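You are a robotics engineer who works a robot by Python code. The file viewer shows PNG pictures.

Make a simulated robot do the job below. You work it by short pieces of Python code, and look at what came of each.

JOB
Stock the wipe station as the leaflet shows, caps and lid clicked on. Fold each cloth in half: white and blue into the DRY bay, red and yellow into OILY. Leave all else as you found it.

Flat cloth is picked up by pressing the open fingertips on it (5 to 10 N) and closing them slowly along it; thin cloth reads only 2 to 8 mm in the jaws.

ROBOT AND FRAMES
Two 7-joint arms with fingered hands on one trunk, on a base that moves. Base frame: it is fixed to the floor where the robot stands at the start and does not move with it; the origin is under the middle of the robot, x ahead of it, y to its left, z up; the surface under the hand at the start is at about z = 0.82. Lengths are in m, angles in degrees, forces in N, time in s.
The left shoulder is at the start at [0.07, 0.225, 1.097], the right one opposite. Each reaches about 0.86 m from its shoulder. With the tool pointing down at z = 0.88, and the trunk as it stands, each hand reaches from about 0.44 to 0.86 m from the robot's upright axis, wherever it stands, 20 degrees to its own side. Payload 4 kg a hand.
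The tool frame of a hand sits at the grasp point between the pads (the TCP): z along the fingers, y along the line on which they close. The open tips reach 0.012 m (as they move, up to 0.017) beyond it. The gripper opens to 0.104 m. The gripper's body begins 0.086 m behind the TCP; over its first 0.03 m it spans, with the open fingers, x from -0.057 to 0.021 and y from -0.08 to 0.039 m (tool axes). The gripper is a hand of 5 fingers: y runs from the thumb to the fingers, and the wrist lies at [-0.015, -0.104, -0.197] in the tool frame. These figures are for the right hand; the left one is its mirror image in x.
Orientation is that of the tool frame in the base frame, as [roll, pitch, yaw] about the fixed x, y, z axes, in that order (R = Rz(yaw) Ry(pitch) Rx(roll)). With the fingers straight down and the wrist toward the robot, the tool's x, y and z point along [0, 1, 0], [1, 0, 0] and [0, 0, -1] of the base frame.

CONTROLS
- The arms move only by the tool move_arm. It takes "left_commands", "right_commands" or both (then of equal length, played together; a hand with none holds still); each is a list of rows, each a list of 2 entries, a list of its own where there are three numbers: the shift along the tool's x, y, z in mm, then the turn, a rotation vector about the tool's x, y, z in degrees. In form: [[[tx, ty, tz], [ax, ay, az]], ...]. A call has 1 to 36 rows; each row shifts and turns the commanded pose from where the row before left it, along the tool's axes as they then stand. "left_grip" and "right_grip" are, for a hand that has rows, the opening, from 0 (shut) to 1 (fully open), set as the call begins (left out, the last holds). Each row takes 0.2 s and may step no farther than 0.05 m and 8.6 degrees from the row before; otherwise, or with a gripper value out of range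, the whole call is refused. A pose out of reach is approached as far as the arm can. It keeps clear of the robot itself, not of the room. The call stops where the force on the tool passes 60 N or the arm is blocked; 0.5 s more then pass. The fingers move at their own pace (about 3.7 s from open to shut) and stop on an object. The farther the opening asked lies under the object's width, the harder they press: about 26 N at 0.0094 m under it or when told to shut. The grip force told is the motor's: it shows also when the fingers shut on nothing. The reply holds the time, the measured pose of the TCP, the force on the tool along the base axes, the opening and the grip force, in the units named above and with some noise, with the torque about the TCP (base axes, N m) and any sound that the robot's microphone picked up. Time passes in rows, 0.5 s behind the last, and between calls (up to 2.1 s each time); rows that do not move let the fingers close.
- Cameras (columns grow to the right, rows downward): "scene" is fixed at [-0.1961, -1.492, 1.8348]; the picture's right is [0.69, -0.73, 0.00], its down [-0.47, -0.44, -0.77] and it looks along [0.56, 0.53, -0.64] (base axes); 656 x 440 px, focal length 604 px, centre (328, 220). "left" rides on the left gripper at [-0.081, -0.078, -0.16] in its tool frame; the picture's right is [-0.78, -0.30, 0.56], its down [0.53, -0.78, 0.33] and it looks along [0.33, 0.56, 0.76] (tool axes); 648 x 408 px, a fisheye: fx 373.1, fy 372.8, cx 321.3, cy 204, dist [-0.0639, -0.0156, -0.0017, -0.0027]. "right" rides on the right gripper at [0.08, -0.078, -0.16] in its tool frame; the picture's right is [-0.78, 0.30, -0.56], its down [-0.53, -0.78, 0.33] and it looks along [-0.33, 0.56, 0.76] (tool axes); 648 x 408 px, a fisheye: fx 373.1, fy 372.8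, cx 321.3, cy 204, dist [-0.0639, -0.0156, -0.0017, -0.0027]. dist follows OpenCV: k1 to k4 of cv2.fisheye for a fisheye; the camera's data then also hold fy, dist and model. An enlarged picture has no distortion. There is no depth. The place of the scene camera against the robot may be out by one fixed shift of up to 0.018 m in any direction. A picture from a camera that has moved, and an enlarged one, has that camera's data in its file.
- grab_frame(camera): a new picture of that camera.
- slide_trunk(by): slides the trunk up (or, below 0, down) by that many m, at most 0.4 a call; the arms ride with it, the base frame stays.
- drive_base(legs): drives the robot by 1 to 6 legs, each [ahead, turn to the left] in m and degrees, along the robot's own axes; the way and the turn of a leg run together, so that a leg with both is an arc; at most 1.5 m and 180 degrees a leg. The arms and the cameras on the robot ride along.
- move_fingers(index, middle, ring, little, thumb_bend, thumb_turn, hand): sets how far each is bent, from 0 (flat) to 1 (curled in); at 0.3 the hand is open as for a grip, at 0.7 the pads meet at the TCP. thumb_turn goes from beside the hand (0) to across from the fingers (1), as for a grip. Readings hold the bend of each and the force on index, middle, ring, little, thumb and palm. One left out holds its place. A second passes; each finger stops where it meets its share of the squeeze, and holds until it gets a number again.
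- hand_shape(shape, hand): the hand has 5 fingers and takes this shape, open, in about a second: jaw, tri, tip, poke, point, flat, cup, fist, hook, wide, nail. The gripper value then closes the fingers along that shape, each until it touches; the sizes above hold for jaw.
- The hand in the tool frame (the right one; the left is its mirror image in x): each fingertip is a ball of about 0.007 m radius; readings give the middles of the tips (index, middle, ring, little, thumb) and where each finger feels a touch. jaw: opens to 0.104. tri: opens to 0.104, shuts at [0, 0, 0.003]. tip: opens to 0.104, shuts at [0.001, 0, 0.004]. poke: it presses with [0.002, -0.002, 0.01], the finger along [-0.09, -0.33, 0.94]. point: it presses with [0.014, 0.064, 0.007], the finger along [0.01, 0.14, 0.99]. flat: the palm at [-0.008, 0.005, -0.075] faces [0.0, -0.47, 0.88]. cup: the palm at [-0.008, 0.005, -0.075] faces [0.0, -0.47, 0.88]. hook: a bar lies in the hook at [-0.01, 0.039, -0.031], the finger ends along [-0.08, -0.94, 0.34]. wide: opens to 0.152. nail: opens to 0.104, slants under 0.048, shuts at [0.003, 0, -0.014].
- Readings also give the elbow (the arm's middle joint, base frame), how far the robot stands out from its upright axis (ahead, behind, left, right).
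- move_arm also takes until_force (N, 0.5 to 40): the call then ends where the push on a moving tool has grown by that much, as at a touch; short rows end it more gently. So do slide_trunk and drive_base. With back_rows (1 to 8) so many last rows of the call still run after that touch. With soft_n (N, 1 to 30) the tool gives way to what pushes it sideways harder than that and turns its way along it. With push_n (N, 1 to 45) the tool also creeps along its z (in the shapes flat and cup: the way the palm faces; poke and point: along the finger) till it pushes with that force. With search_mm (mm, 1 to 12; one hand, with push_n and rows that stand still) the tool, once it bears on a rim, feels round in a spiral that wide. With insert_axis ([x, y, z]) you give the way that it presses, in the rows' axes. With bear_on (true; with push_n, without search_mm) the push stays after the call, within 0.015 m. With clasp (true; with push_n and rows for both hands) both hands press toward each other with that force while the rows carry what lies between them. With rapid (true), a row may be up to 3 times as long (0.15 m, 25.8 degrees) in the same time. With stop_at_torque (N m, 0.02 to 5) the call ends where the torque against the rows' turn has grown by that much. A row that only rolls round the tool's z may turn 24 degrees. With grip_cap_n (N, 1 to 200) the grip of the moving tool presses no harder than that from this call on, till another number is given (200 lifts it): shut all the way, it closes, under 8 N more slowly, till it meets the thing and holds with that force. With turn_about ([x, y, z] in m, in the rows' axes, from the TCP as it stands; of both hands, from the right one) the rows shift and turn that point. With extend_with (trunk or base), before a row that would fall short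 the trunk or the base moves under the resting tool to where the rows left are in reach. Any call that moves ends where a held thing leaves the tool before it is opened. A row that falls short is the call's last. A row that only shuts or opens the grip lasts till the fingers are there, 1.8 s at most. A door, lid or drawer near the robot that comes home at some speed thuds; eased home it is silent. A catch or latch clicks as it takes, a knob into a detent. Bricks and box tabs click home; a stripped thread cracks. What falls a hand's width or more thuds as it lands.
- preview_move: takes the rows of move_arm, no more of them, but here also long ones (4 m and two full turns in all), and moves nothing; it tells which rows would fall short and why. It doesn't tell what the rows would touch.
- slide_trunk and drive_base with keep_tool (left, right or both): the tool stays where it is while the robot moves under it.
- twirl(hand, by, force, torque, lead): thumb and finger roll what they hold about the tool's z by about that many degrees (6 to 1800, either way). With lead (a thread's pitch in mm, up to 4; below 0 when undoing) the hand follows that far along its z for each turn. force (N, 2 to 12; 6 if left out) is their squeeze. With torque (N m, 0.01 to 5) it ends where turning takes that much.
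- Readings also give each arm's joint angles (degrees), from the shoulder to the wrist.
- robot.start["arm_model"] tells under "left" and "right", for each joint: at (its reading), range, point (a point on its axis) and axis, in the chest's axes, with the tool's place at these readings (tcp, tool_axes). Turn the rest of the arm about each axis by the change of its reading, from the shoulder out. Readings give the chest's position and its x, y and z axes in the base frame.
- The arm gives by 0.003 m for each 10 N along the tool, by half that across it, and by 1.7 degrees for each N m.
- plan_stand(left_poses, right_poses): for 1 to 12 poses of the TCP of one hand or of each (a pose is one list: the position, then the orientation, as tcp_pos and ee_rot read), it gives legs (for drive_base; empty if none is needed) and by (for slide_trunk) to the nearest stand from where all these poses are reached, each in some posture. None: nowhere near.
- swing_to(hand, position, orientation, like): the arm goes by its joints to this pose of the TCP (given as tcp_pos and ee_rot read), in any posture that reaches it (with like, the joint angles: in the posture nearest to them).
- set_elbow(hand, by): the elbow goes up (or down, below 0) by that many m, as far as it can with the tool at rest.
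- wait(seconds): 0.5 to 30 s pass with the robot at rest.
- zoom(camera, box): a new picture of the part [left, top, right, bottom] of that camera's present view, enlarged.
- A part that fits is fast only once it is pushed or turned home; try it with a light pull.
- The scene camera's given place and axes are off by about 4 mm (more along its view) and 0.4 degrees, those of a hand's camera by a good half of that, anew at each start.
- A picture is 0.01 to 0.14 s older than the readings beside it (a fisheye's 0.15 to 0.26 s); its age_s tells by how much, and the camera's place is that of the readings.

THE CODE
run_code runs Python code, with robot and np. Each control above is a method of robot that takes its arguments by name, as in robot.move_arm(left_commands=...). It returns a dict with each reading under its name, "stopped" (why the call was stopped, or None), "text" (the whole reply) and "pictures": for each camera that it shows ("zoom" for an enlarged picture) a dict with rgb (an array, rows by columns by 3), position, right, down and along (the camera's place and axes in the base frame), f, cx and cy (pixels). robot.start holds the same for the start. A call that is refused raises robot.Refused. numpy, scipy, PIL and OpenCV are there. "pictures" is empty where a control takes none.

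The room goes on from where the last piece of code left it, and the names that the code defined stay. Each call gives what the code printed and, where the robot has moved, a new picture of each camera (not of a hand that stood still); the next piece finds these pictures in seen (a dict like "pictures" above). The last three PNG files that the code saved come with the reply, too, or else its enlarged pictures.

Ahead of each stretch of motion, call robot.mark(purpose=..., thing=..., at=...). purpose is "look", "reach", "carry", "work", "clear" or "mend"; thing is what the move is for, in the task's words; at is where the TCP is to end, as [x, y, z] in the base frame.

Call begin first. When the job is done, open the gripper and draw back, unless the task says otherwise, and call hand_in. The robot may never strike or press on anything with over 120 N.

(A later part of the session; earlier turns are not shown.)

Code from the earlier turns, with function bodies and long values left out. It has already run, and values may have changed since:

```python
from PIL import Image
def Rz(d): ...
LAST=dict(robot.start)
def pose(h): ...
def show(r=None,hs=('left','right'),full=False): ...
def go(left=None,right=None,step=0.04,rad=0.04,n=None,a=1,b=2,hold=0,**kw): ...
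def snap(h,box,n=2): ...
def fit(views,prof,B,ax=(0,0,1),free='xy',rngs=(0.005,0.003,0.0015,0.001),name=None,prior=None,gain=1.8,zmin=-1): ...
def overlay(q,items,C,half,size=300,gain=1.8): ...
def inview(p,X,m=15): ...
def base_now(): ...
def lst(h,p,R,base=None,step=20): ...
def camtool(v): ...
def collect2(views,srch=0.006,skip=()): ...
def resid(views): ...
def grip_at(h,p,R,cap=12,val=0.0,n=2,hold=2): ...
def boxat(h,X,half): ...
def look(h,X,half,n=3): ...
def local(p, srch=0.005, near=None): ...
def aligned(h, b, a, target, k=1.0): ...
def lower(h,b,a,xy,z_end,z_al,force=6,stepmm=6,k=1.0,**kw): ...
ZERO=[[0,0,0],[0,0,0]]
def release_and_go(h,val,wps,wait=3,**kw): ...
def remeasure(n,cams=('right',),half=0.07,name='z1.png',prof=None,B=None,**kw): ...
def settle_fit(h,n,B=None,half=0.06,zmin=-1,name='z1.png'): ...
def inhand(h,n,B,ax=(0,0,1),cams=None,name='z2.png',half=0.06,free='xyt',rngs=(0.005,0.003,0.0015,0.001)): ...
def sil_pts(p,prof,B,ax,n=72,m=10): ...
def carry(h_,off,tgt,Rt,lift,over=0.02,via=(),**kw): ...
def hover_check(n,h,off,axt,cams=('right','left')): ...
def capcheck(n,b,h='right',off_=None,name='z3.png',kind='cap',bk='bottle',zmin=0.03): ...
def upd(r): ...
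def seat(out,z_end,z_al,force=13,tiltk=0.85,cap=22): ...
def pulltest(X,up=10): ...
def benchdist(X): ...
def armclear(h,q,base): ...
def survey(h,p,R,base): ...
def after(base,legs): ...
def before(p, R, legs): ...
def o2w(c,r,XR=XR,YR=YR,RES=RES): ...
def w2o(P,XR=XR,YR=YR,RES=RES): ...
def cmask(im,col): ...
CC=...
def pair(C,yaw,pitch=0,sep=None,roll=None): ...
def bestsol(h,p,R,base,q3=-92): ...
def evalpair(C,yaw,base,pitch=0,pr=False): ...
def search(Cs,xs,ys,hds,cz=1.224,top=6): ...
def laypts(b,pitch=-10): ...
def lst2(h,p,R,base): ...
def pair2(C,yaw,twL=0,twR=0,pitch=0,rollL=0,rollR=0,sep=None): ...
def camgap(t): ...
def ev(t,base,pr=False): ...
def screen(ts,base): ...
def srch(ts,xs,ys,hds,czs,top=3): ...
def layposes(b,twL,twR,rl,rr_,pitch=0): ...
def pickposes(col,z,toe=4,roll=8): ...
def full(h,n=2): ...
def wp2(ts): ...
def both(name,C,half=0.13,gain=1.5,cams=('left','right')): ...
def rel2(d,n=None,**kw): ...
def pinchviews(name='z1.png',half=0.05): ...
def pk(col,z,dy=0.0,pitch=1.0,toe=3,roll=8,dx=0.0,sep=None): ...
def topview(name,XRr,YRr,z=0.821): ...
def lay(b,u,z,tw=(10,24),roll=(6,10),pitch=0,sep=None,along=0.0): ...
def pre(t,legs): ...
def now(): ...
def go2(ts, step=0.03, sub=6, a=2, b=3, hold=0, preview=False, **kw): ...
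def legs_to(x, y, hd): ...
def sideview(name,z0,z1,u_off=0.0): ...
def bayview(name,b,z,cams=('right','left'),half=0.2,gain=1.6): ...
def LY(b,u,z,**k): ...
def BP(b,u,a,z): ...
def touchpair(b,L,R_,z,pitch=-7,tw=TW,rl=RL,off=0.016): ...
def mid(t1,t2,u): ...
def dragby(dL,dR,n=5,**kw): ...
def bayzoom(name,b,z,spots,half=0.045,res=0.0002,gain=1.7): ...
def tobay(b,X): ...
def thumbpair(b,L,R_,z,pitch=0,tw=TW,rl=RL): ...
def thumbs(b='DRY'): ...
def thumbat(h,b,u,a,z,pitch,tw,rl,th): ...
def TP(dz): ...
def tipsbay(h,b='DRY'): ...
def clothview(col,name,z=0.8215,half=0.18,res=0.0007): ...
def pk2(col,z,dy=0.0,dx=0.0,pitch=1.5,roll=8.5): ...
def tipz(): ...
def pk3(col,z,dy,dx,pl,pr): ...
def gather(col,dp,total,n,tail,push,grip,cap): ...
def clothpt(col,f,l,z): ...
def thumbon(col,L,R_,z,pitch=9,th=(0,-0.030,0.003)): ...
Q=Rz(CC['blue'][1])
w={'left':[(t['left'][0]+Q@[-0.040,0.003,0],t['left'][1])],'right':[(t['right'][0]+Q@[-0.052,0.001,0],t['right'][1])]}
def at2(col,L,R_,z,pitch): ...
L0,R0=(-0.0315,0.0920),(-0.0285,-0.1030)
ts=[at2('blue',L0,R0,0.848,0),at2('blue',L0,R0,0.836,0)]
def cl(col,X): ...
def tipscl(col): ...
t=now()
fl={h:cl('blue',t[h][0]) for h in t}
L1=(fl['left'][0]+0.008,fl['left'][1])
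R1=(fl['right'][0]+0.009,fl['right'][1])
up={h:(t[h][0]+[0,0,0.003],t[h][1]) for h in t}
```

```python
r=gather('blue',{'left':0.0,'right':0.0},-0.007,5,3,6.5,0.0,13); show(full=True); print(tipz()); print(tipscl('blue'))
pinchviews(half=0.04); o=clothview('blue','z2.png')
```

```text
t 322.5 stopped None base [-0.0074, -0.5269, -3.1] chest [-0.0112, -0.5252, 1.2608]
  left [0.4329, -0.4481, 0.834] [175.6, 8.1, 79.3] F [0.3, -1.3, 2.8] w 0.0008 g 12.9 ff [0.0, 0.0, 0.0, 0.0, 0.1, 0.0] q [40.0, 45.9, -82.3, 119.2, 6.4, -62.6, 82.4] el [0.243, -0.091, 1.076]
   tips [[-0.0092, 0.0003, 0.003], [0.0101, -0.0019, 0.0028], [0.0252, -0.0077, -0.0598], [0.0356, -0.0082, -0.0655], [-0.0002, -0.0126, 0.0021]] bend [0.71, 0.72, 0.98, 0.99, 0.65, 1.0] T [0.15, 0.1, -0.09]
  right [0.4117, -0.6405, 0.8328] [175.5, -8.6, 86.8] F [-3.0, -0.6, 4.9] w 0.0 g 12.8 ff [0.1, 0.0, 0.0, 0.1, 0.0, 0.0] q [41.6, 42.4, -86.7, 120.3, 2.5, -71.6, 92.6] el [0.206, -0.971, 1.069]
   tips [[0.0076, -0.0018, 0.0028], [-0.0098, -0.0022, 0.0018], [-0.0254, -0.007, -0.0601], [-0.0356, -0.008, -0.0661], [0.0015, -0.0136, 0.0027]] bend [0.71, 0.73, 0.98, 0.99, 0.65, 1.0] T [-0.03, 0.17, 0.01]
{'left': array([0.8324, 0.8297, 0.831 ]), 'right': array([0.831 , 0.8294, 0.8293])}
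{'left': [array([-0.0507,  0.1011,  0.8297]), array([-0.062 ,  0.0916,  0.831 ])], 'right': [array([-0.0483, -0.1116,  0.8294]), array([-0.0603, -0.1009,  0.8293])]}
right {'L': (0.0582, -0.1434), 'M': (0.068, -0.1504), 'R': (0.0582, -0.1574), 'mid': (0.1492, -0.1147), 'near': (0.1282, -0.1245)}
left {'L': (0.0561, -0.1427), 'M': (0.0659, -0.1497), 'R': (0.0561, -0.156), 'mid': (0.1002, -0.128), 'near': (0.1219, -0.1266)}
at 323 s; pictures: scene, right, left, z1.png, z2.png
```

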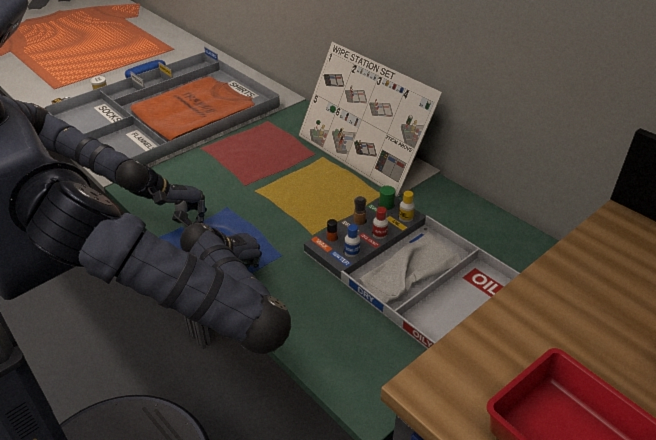

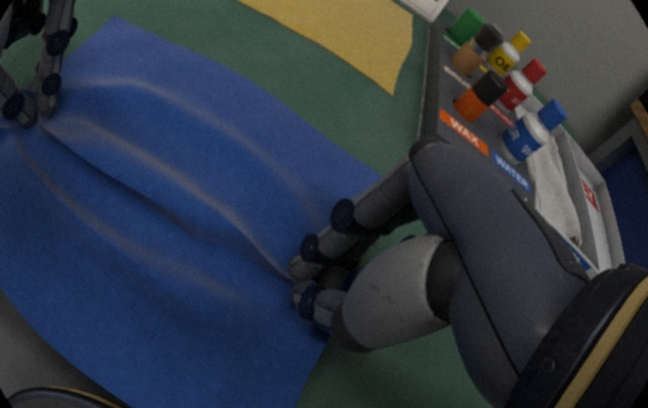

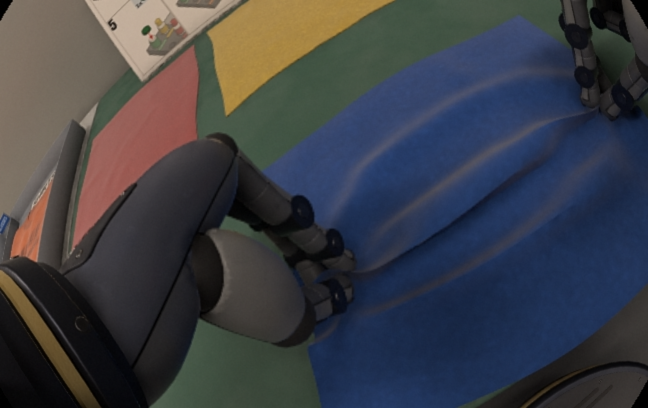

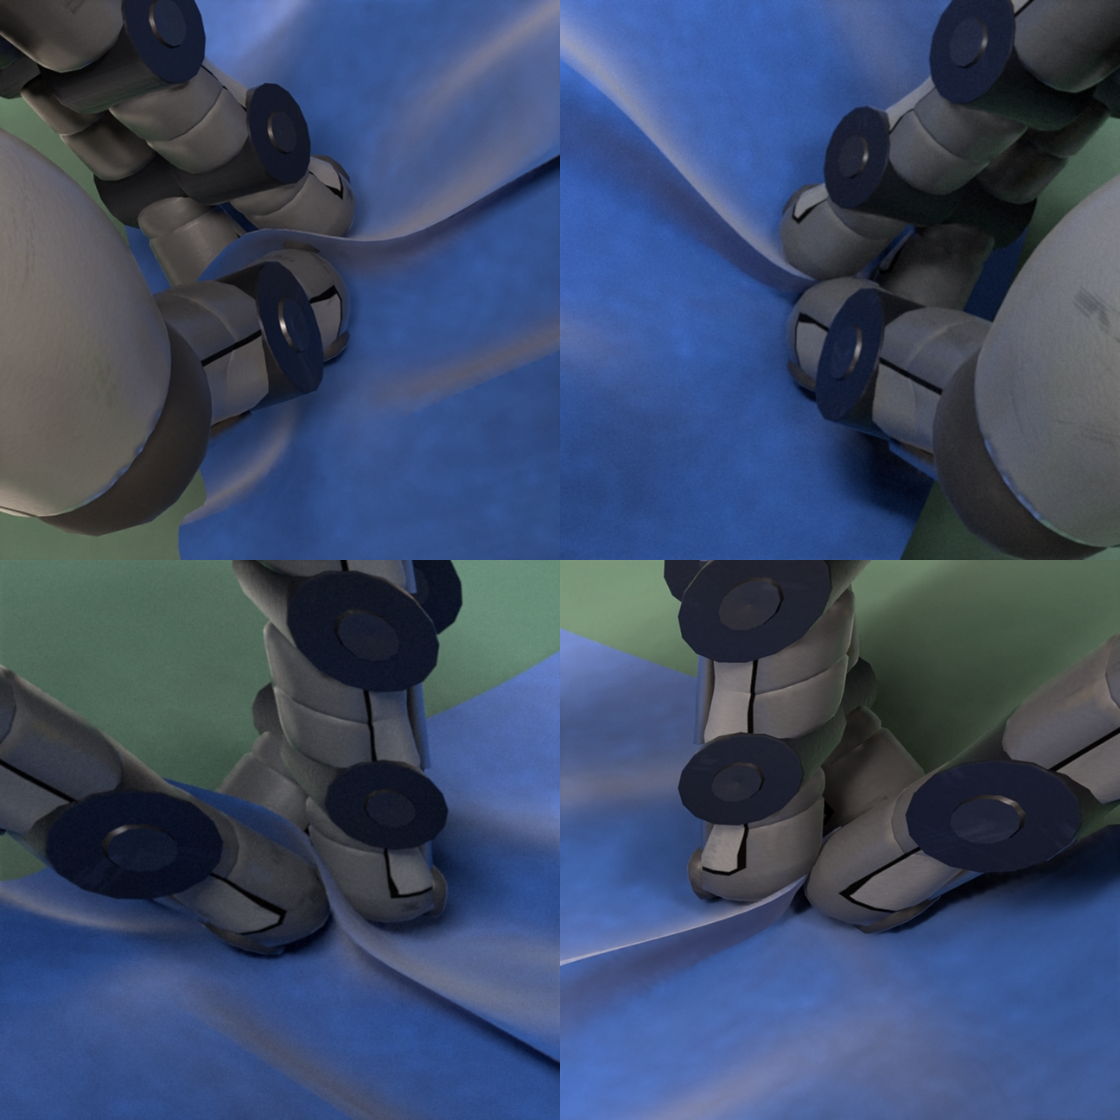

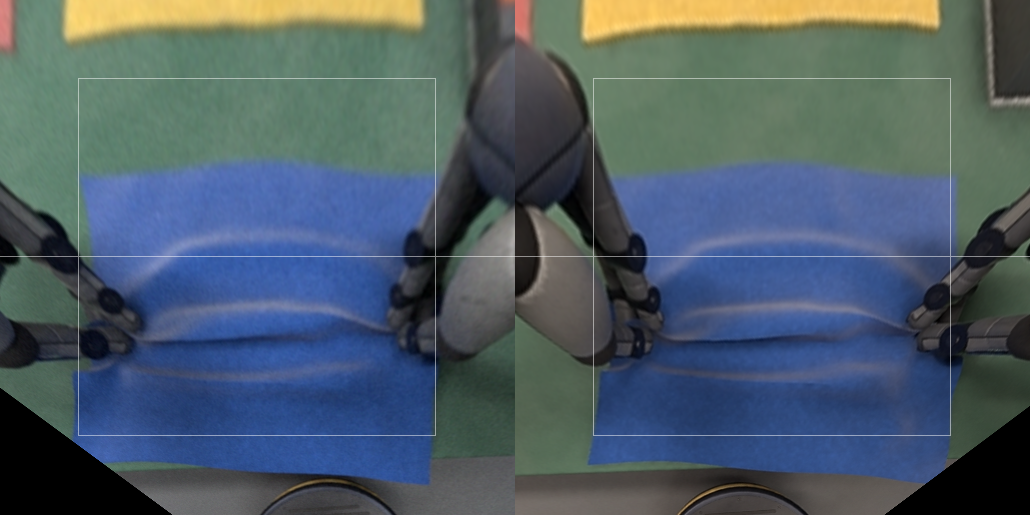

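```python
robot.mark(purpose='carry',thing='blue cloth',at=[float(x) for x in pose('left')[0]+[0,0,0.02]])
r=rel2(np.array([0,0,0.02]),step=0.006,hold=1); show(full=True)
pinchviews(half=0.05)
```

```text
t 324.5 stopped None base [-0.0074, -0.5269, -3.1] chest [-0.0105, -0.5252, 1.2608]
  left [0.4333, -0.4473, 0.8533] [175.6, 8.1, 79.3] F [-0.4, 0.0, 0.4] w 0.0 g 12.8 ff [0.0, 0.0, 0.1, 0.0, 0.0, 0.0] q [41.4, 46.7, -81.2, 122.0, 8.8, -64.9, 81.3] el [0.246, -0.087, 1.082]
   tips [[-0.0092, 0.0003, 0.003], [0.01, -0.0036, 0.0017], [0.0254, -0.0038, -0.0655], [0.0379, -0.0065, -0.0711], [-0.0002, -0.0126, 0.0021]] bend [0.71, 0.73, 1.0, 1.0, 0.65, 1.0] T [0.05, 0.02, -0.16]
  right [0.4123, -0.641, 0.8518] [175.5, -8.5, 86.8] F [0.3, -0.7, 0.0] w 0.0 g 12.6 ff [0.0, 0.1, 0.0, 0.1, 0.0, 0.0] q [42.7, 43.0, -85.4, 123.1, 4.5, -74.0, 91.5] el [0.209, -0.974, 1.075]
   tips [[0.0087, -0.0015, 0.0027], [-0.0082, -0.0022, 0.0032], [-0.0252, -0.0044, -0.0652], [-0.0369, -0.0063, -0.0711], [0.0016, -0.0123, 0.0037]] bend [0.71, 0.72, 1.0, 1.0, 0.67, 1.0] T [0.09, 0.05, -0.14]
at 324 s; pictures: scene, right, left, z1.png
```

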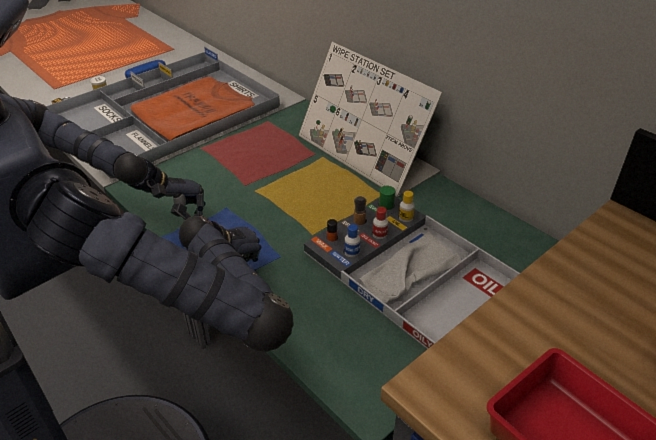

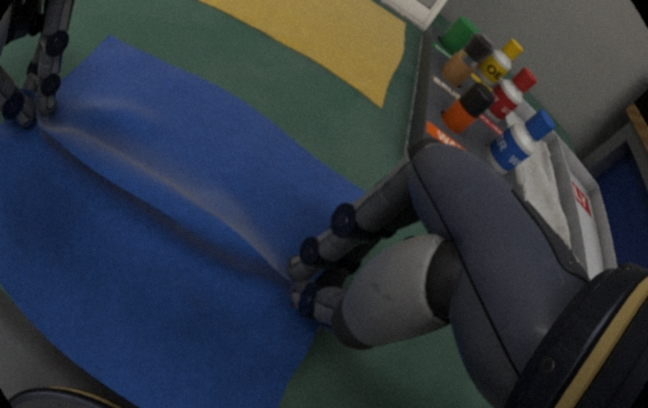

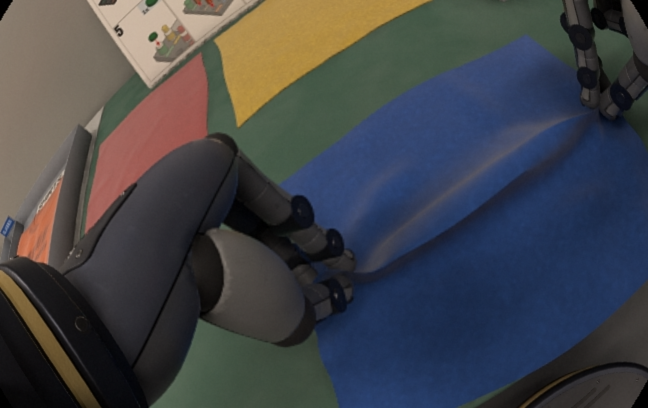

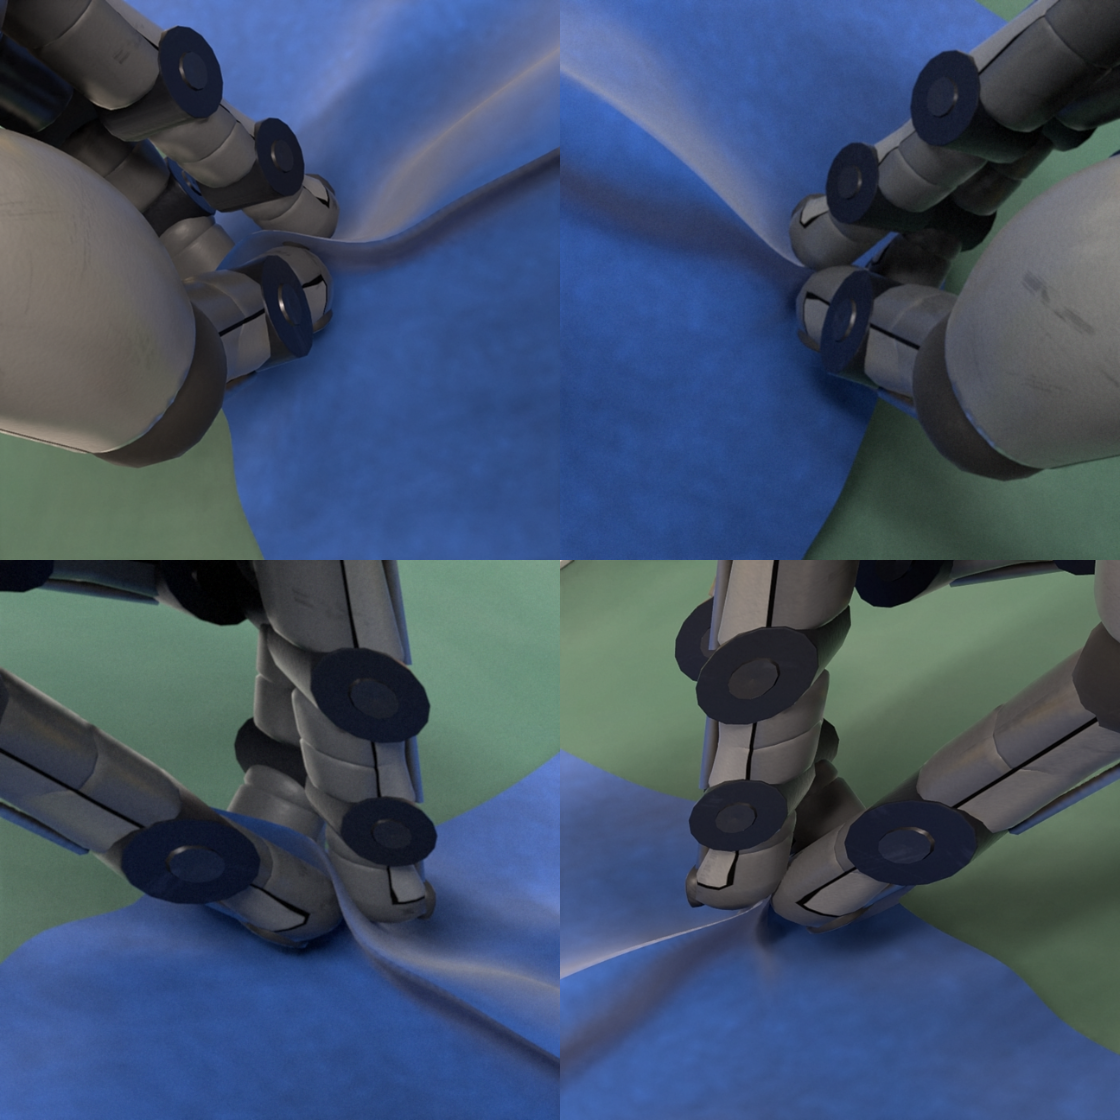

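```python
robot.mark(purpose='carry',thing='blue cloth',at=[float(x) for x in LY('DRY',0.118,0.85)['left'][0]])
r=rel2(Rz(CC['blue'][1])@[0.03,0,0.0]+[0,0,0.135],step=0.014,hold=1); show(full=True)
vl=snap('left',[280,0,648,408],2); vr=snap('right',[0,0,370,408],2)
Image.fromarray(np.hstack([np.clip(v['rgb']*1.6,0,255).astype(np.uint8) for v in(vr,vl)])).save('z2.png')
pinchviews(half=0.05)
```

```text
t 327.2 stopped None base [-0.0074, -0.5269, -3.1] chest [-0.0104, -0.5252, 1.2607]
  left [0.4626, -0.4506, 0.9883] [175.7, 8.1, 79.3] F [-0.6, -0.3, 1.9] w 0.0 g 13.1 ff [0.0, 0.1, 0.0, 0.1, 0.0, 0.0] q [56.6, 47.3, -71.8, 130.3, 31.4, -77.9, 74.6] el [0.286, -0.087, 1.135]
   tips [[-0.0092, 0.0003, 0.003], [0.01, -0.0036, 0.0017], [0.0254, -0.0038, -0.0655], [0.0379, -0.0065, -0.0711], [-0.0002, -0.0126, 0.0021]] bend [0.71, 0.73, 1.0, 1.0, 0.65, 1.0] T [0.11, 0.16, -0.26]
  right [0.4414, -0.6439, 0.9872] [175.4, -8.4, 86.8] F [-1.4, -0.6, -0.9] w 0.0 g 13.4 ff [0.0, 0.1, 0.1, 0.0, 0.0, 0.0] q [56.9, 43.5, -74.2, 132.2, 26.8, -86.6, 84.3] el [0.2489, -0.979, 1.127]
   tips [[0.0087, -0.0015, 0.0027], [-0.0082, -0.0022, 0.0032], [-0.0252, -0.0044, -0.0652], [-0.0369, -0.0063, -0.0711], [0.0016, -0.0123, 0.0037]] bend [0.71, 0.72, 1.0, 1.0, 0.67, 1.0] T [-0.05, -0.31, 0.01]
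at 328 s; pictures: scene, right, left, z2.png, z1.png
```

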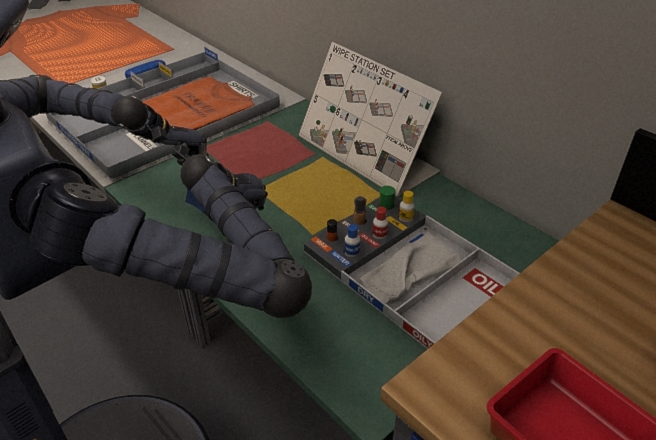

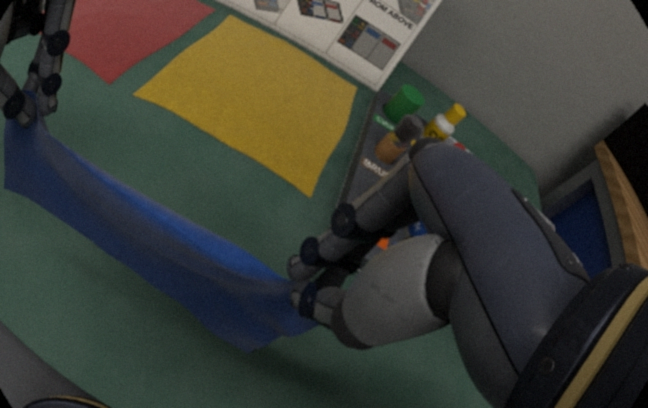

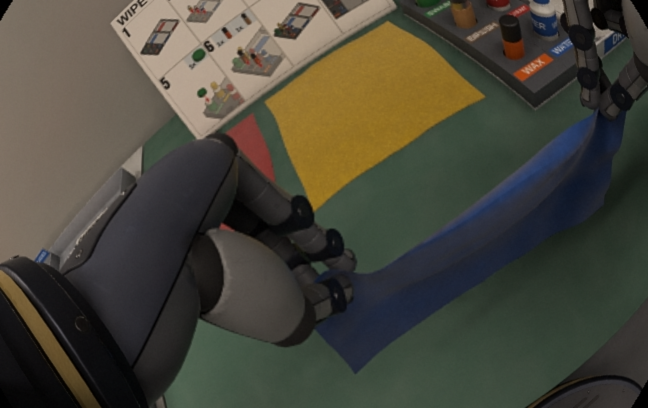

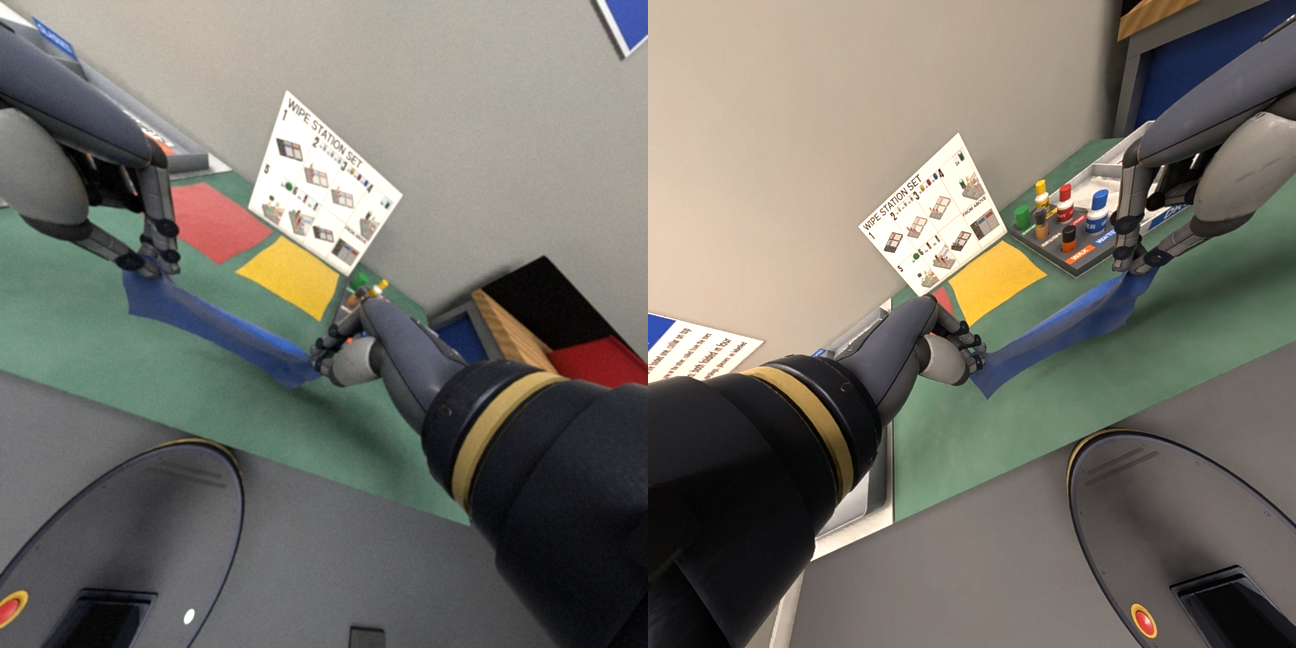

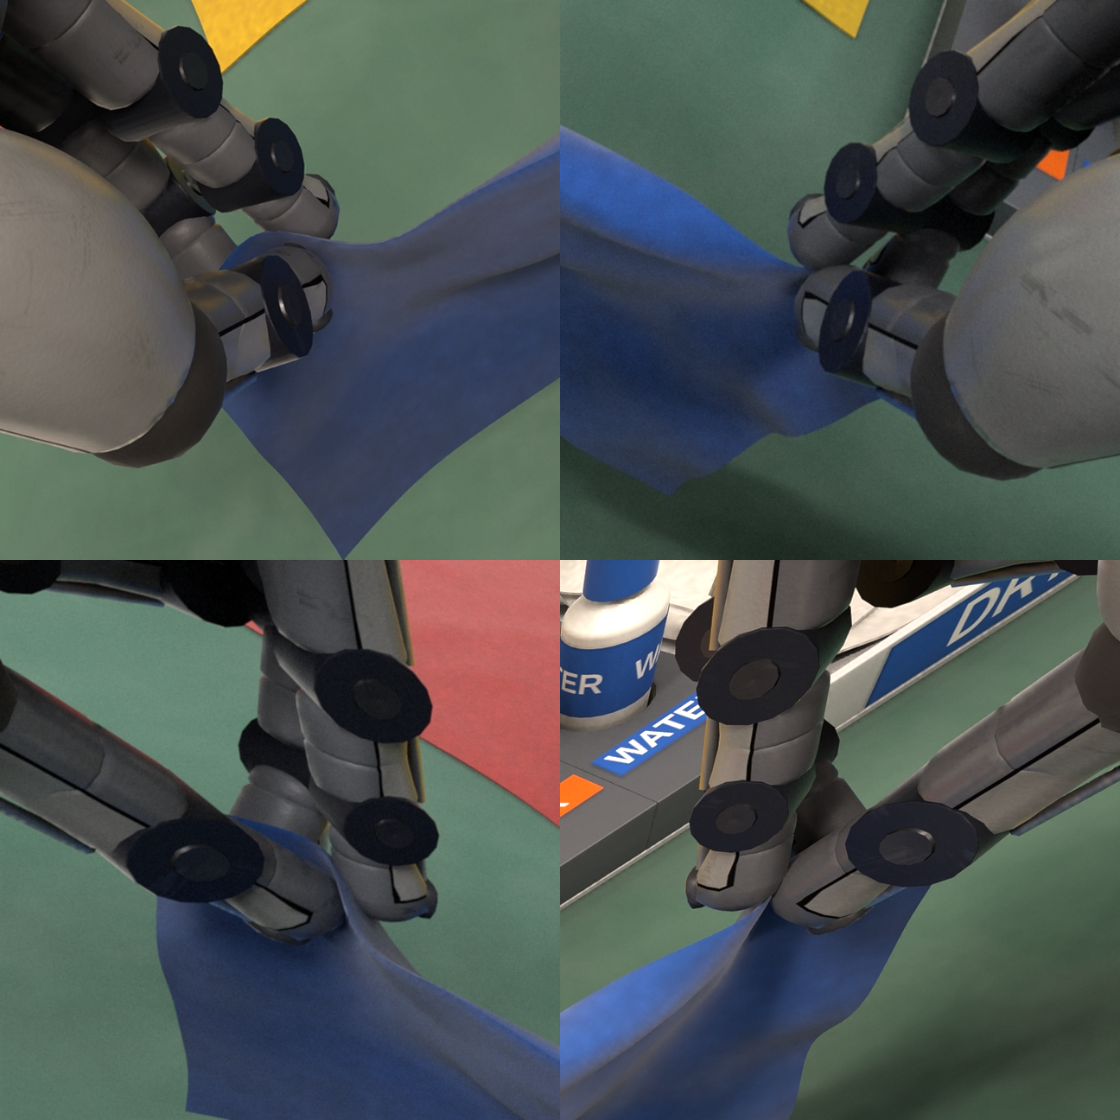

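```python
legs=legs_to(0.18,-0.615,-47); print(legs)
legs=[[0.215,-44]]; print(after(base_now(),legs))
tA=pre(LY('DRY',0.035,1.08),legs); print([tA[h][0].round(3) for h in tA])
assert go2([tA],preview=True)
r=go2([tA],step=0.02); show()
assert not r['stopped']
r=upd(robot.drive_base(legs=legs)); show()
sideview('z1.png',0.92,1.11)
```

```text
[[0.2158, -44.09], [0, 0.3]]
(np.float64(0.17938545323226088), np.float64(-0.614524951799793), -47.20462096544189, 1.2607)
[array([ 0.625, -0.306,  1.08 ]), array([ 0.475, -0.427,  1.08 ])]
11 rows every row is in reach
t 331.7 stopped None base [-0.0074, -0.5269, -3.1] chest [-0.0102, -0.5249, 1.2602]
  left [0.6247, -0.3052, 1.08] [179.6, 5.2, 49.5] F [-1.5, -0.6, 0.3] w 0.0 g 12.5 ff [0.0, 0.0, 0.0, 0.1, 0.0, 0.0] q [74.8, 52.0, -64.2, 84.1, 89.2, -66.1, -7.9] el [0.297, -0.068, 1.212]
  right [0.4754, -0.4271, 1.0789] [179.8, -8.8, 63.2] F [0.1, -0.5, 0.9] w 0.0 g 12.7 ff [0.0, 0.0, 0.1, 0.0, 0.0, 0.1] q [87.8, -4.0, -86.1, 95.9, 51.5, -106.7, 119.3] el [0.376, -0.729, 1.249]
t 335.2 stopped None base [0.178, -0.6128, -47.3] chest [0.1805, -0.614, 1.2603]
  left [0.7901, -0.8971, 1.0799] [179.7, 4.9, 5.1] F [-0.4, -0.3, 0.9] w 0.0 g 13.0 ff [0.0, 0.0, 0.0, 0.0, 0.0, 0.0] q [74.8, 51.9, -64.1, 83.9, 89.2, -66.3, -8.4] el [0.719, -0.5, 1.211]
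  right [0.5984, -0.8813, 1.0793] [-180.0, -8.9, 18.7] F [0.8, -0.5, 0.4] w 0.0 g 12.6 ff [0.0, 0.1, 0.1, 0.0, 0.1, 0.0] q [87.6, -4.0, -85.9, 95.7, 51.5, -106.9, 119.5] el [0.317, -1.03, 1.248]
at 336 s; pictures: scene, right, left, z1.png
```

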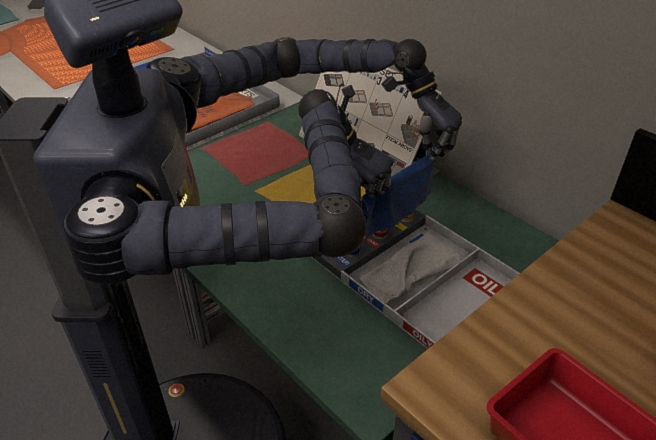

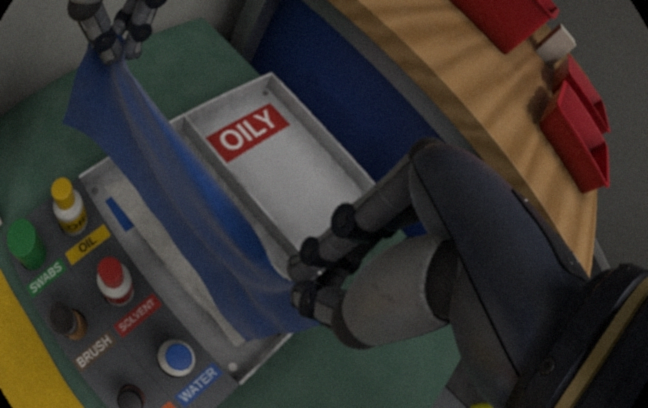

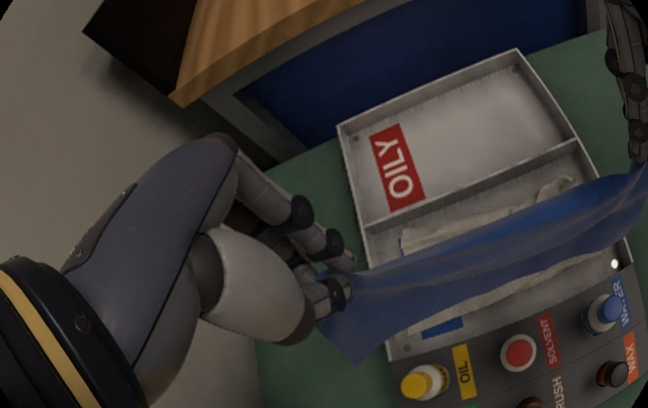

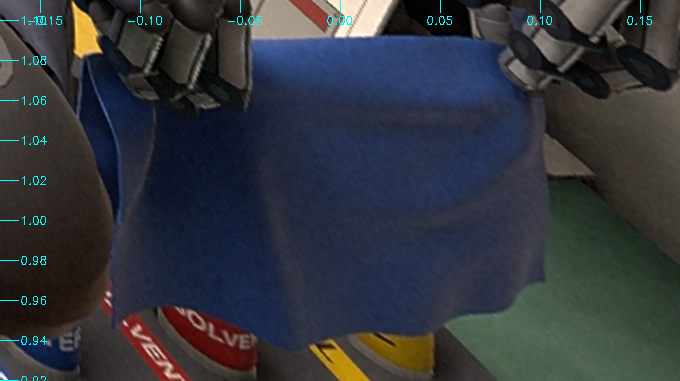

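```python
ts=[LY('DRY',0.042,1.03),LY('DRY',0.038,0.985),LY('DRY',0.016,0.956)]
assert go2(ts+[LY('DRY',0.124,0.85)],preview=True)
r=go2(ts,step=0.018,hold=1); show()
bayview('z2.png','DRY',0.83,cams=('right','left','scene'))
```

```text
12 rows every row is in reach
t 338.8 stopped None base [0.1779, -0.6128, -47.3] chest [0.1804, -0.6143, 1.2613]
  left [0.791, -0.8794, 0.9559] [179.7, 5.0, 5.1] F [-1.9, 0.6, 1.7] w 0.0 g 13.1 ff [0.0, 0.0, 0.1, 0.0, 0.0, 0.0] q [61.7, 53.4, -66.7, 83.0, 87.2, -52.4, -14.4] el [0.708, -0.48, 1.168]
  right [0.5981, -0.863, 0.9557] [179.9, -9.0, 19.3] F [-1.2, -0.2, 0.8] w 0.0 g 13.0 ff [0.0, 0.0, 0.0, 0.0, 0.0, 0.0] q [73.6, -5.9, -95.0, 92.1, 37.8, -100.7, 123.1] el [0.314, -1.011, 1.168]
at 339 s; pictures: scene, right, left, z2.png
```

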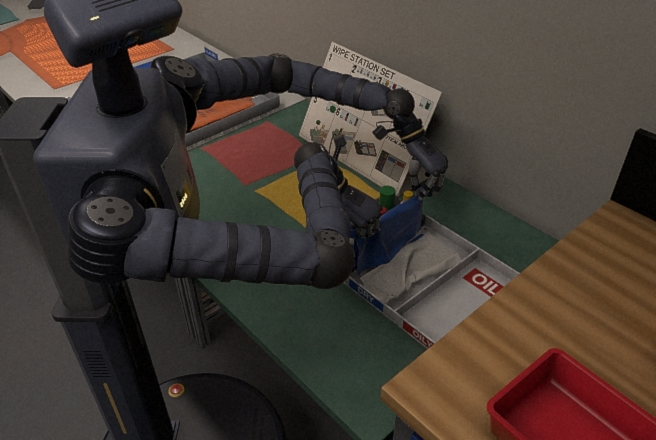

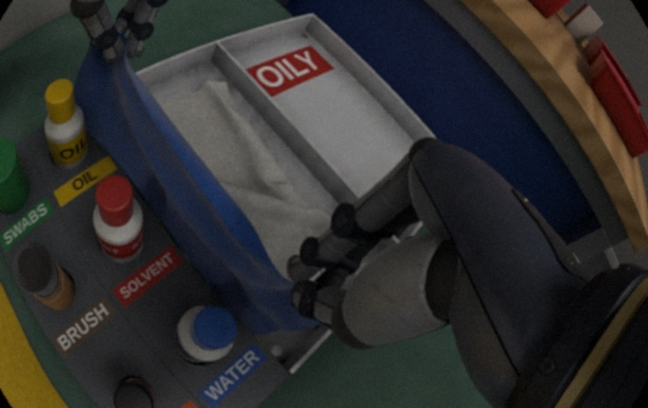

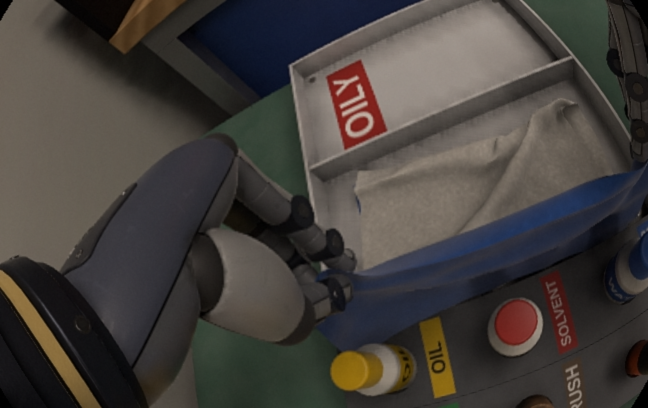

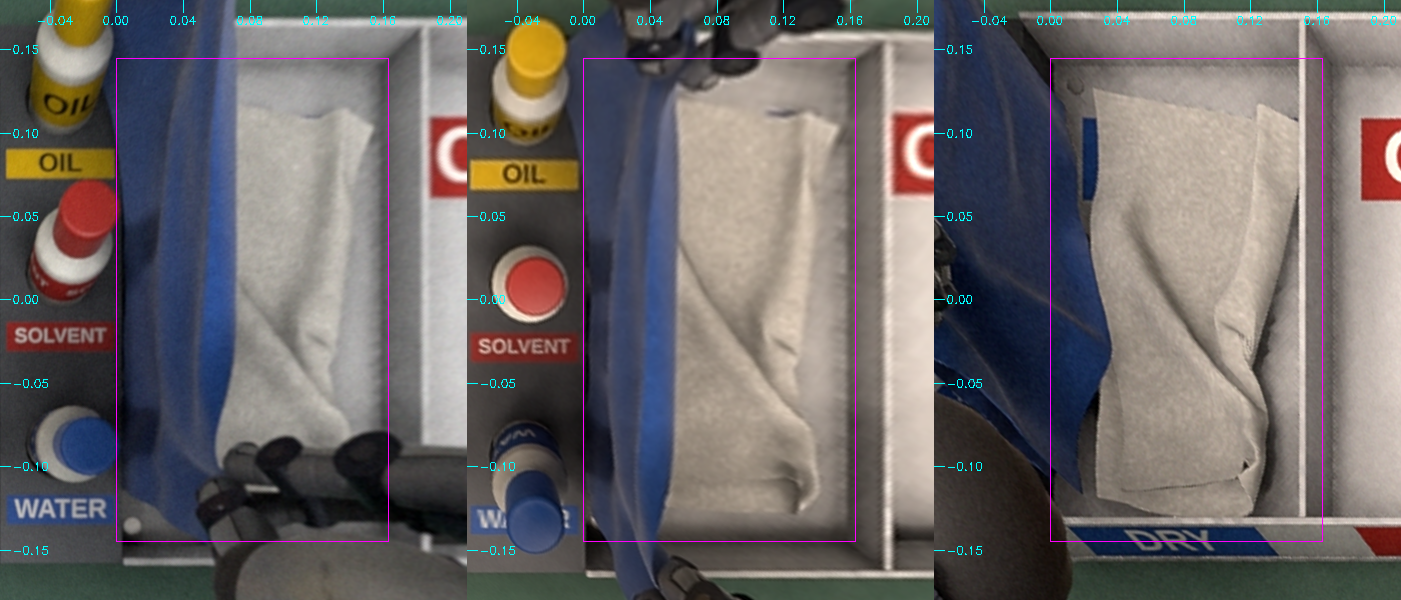

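```python
ts=[LY('DRY',0.046,0.946),LY('DRY',0.082,0.917),LY('DRY',0.108,0.886)]
r=go2(ts,step=0.012,hold=1); show()
bayview('z2.png','DRY',0.83,cams=('right','left','scene'))
```

```text
t 342.0 stopped None base [0.1778, -0.6126, -47.3] chest [0.1801, -0.6144, 1.2597]
  left [0.7818, -0.9699, 0.8851] [-179.5, 5.0, 5.1] F [-0.3, -0.6, 0.6] w 0.0 g 12.6 ff [0.0, 0.0, 0.0, 0.1, 0.0, 0.0] q [61.1, 34.5, -68.5, 61.7, 83.3, -48.5, -18.8] el [0.689, -0.58, 1.13]
  right [0.5899, -0.9537, 0.8856] [-180.0, -9.0, 19.3] F [-0.7, 0.6, 1.7] w 0.0 g 13.2 ff [0.0, 0.0, 0.0, 0.0, 0.1, 0.0] q [70.1, 4.6, -99.5, 88.2, 32.7, -86.8, 118.6] el [0.268, -1.05, 1.144]
at 342 s; pictures: scene, right, left, z2.png
```

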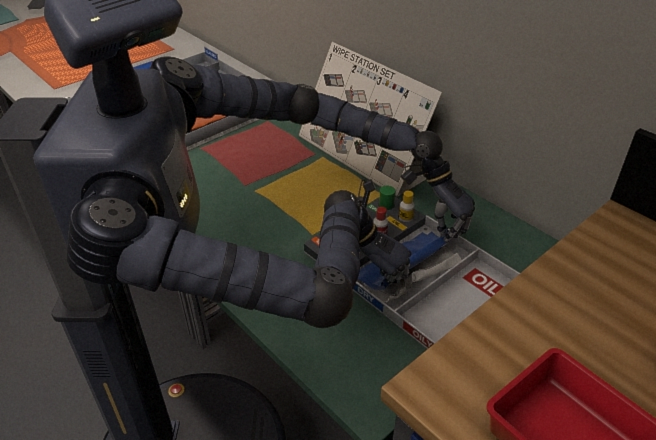

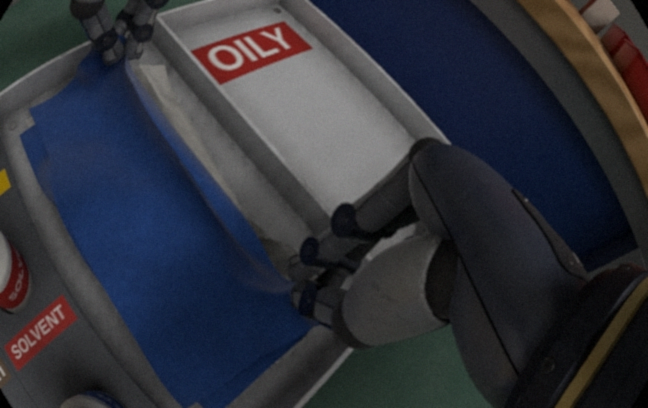

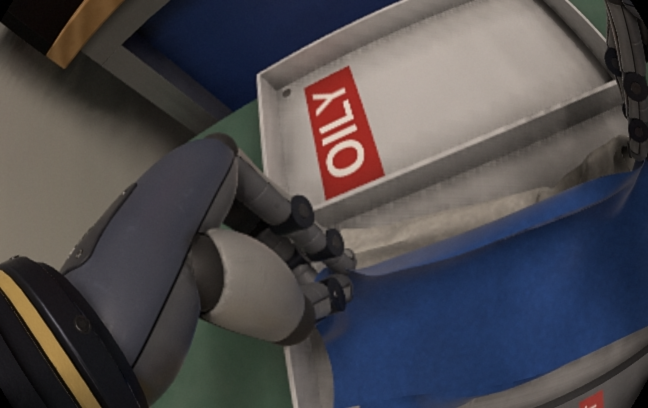

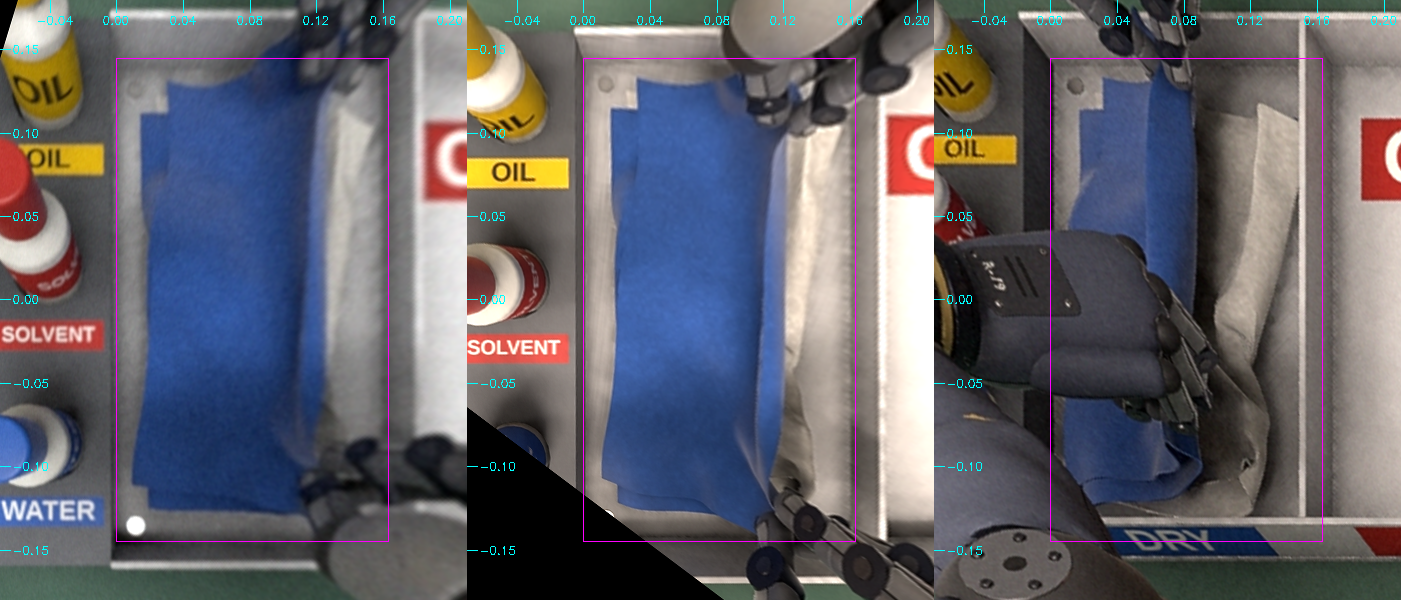

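```python
r=go2([LY('DRY',0.121,0.868),LY('DRY',0.127,0.854)],step=0.01); show()
robot.mark(purpose='clear',thing='blue cloth',at=[float(x) for x in LY('DRY',0.11,0.93)['left'][0]])
r=upd(robot.move_arm(left_commands=[ZERO]*2,right_commands=[ZERO]*2,left_grip=0.2,right_grip=0.2)); show()
r=go2([LY('DRY',0.125,0.88),LY('DRY',0.11,0.93)],step=0.022,hold=1); show()
bayview('z2.png','DRY',0.832,cams=('right','left','scene'))
```

```text
t 343.7 stopped None base [0.1778, -0.6126, -47.3] chest [0.1801, -0.6143, 1.2597]
  left [0.7809, -0.9888, 0.8545] [179.7, 5.1, 5.1] F [-0.6, 0.4, 1.1] w 0.0 g 13.0 ff [0.0, 0.1, 0.0, 0.1, 0.0, 0.0] q [59.4, 29.0, -67.4, 53.0, 84.5, -45.8, -24.4] el [0.675, -0.606, 1.115]
  right [0.5883, -0.9729, 0.8543] [180.0, -9.0, 18.8] F [0.3, 0.7, 1.7] w 0.0 g 13.1 ff [0.1, 0.0, 0.0, 0.1, 0.1, 0.0] q [67.5, 5.7, -100.6, 84.3, 30.2, -82.3, 117.9] el [0.259, -1.05, 1.13]
t 345.9 stopped None base [0.1777, -0.6126, -47.3] chest [0.1797, -0.6134, 1.2597]
  left [0.7805, -0.9893, 0.8555] [179.6, 5.1, 5.1] F [0.1, 0.4, 0.4] w 0.0199 g 0.2 ff [0.0, 0.4, 0.0, 0.0, 0.0, 0.0] q [59.5, 28.8, -67.4, 52.8, 84.5, -45.8, -24.4] el [0.675, -0.607, 1.115]
  right [0.588, -0.9713, 0.8561] [179.8, -9.0, 18.8] F [-0.5, 3.5, 4.4] w 0.0222 g 0.0 ff [0.0, 4.3, 0.0, 0.1, 0.0, 0.0] q [67.5, 5.6, -100.6, 84.5, 30.1, -82.6, 118.0] el [0.259, -1.05, 1.13]
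t 347.5 stopped None base [0.1778, -0.6126, -47.3] chest [0.1802, -0.6141, 1.2599]
  left [0.7836, -0.9729, 0.9299] [-179.7, 4.9, 5.1] F [-1.6, -0.1, 2.3] w 0.0199 g 0.1 ff [0.0, 0.0, 0.0, 0.1, 0.0, 0.0] q [65.1, 36.2, -68.7, 65.1, 83.4, -52.2, -15.4] el [0.697, -0.577, 1.15]
  right [0.5909, -0.9584, 0.9287] [-179.5, -9.2, 19.2] F [-0.1, -0.3, -0.2] w 0.023 g 0.0 ff [0.1, 0.0, 0.0, 0.0, 0.1, 0.1] q [74.1, 6.0, -96.5, 91.7, 36.9, -89.6, 117.0] el [0.267, -1.061, 1.168]
at 348 s; pictures: scene, right, left, z2.png
```

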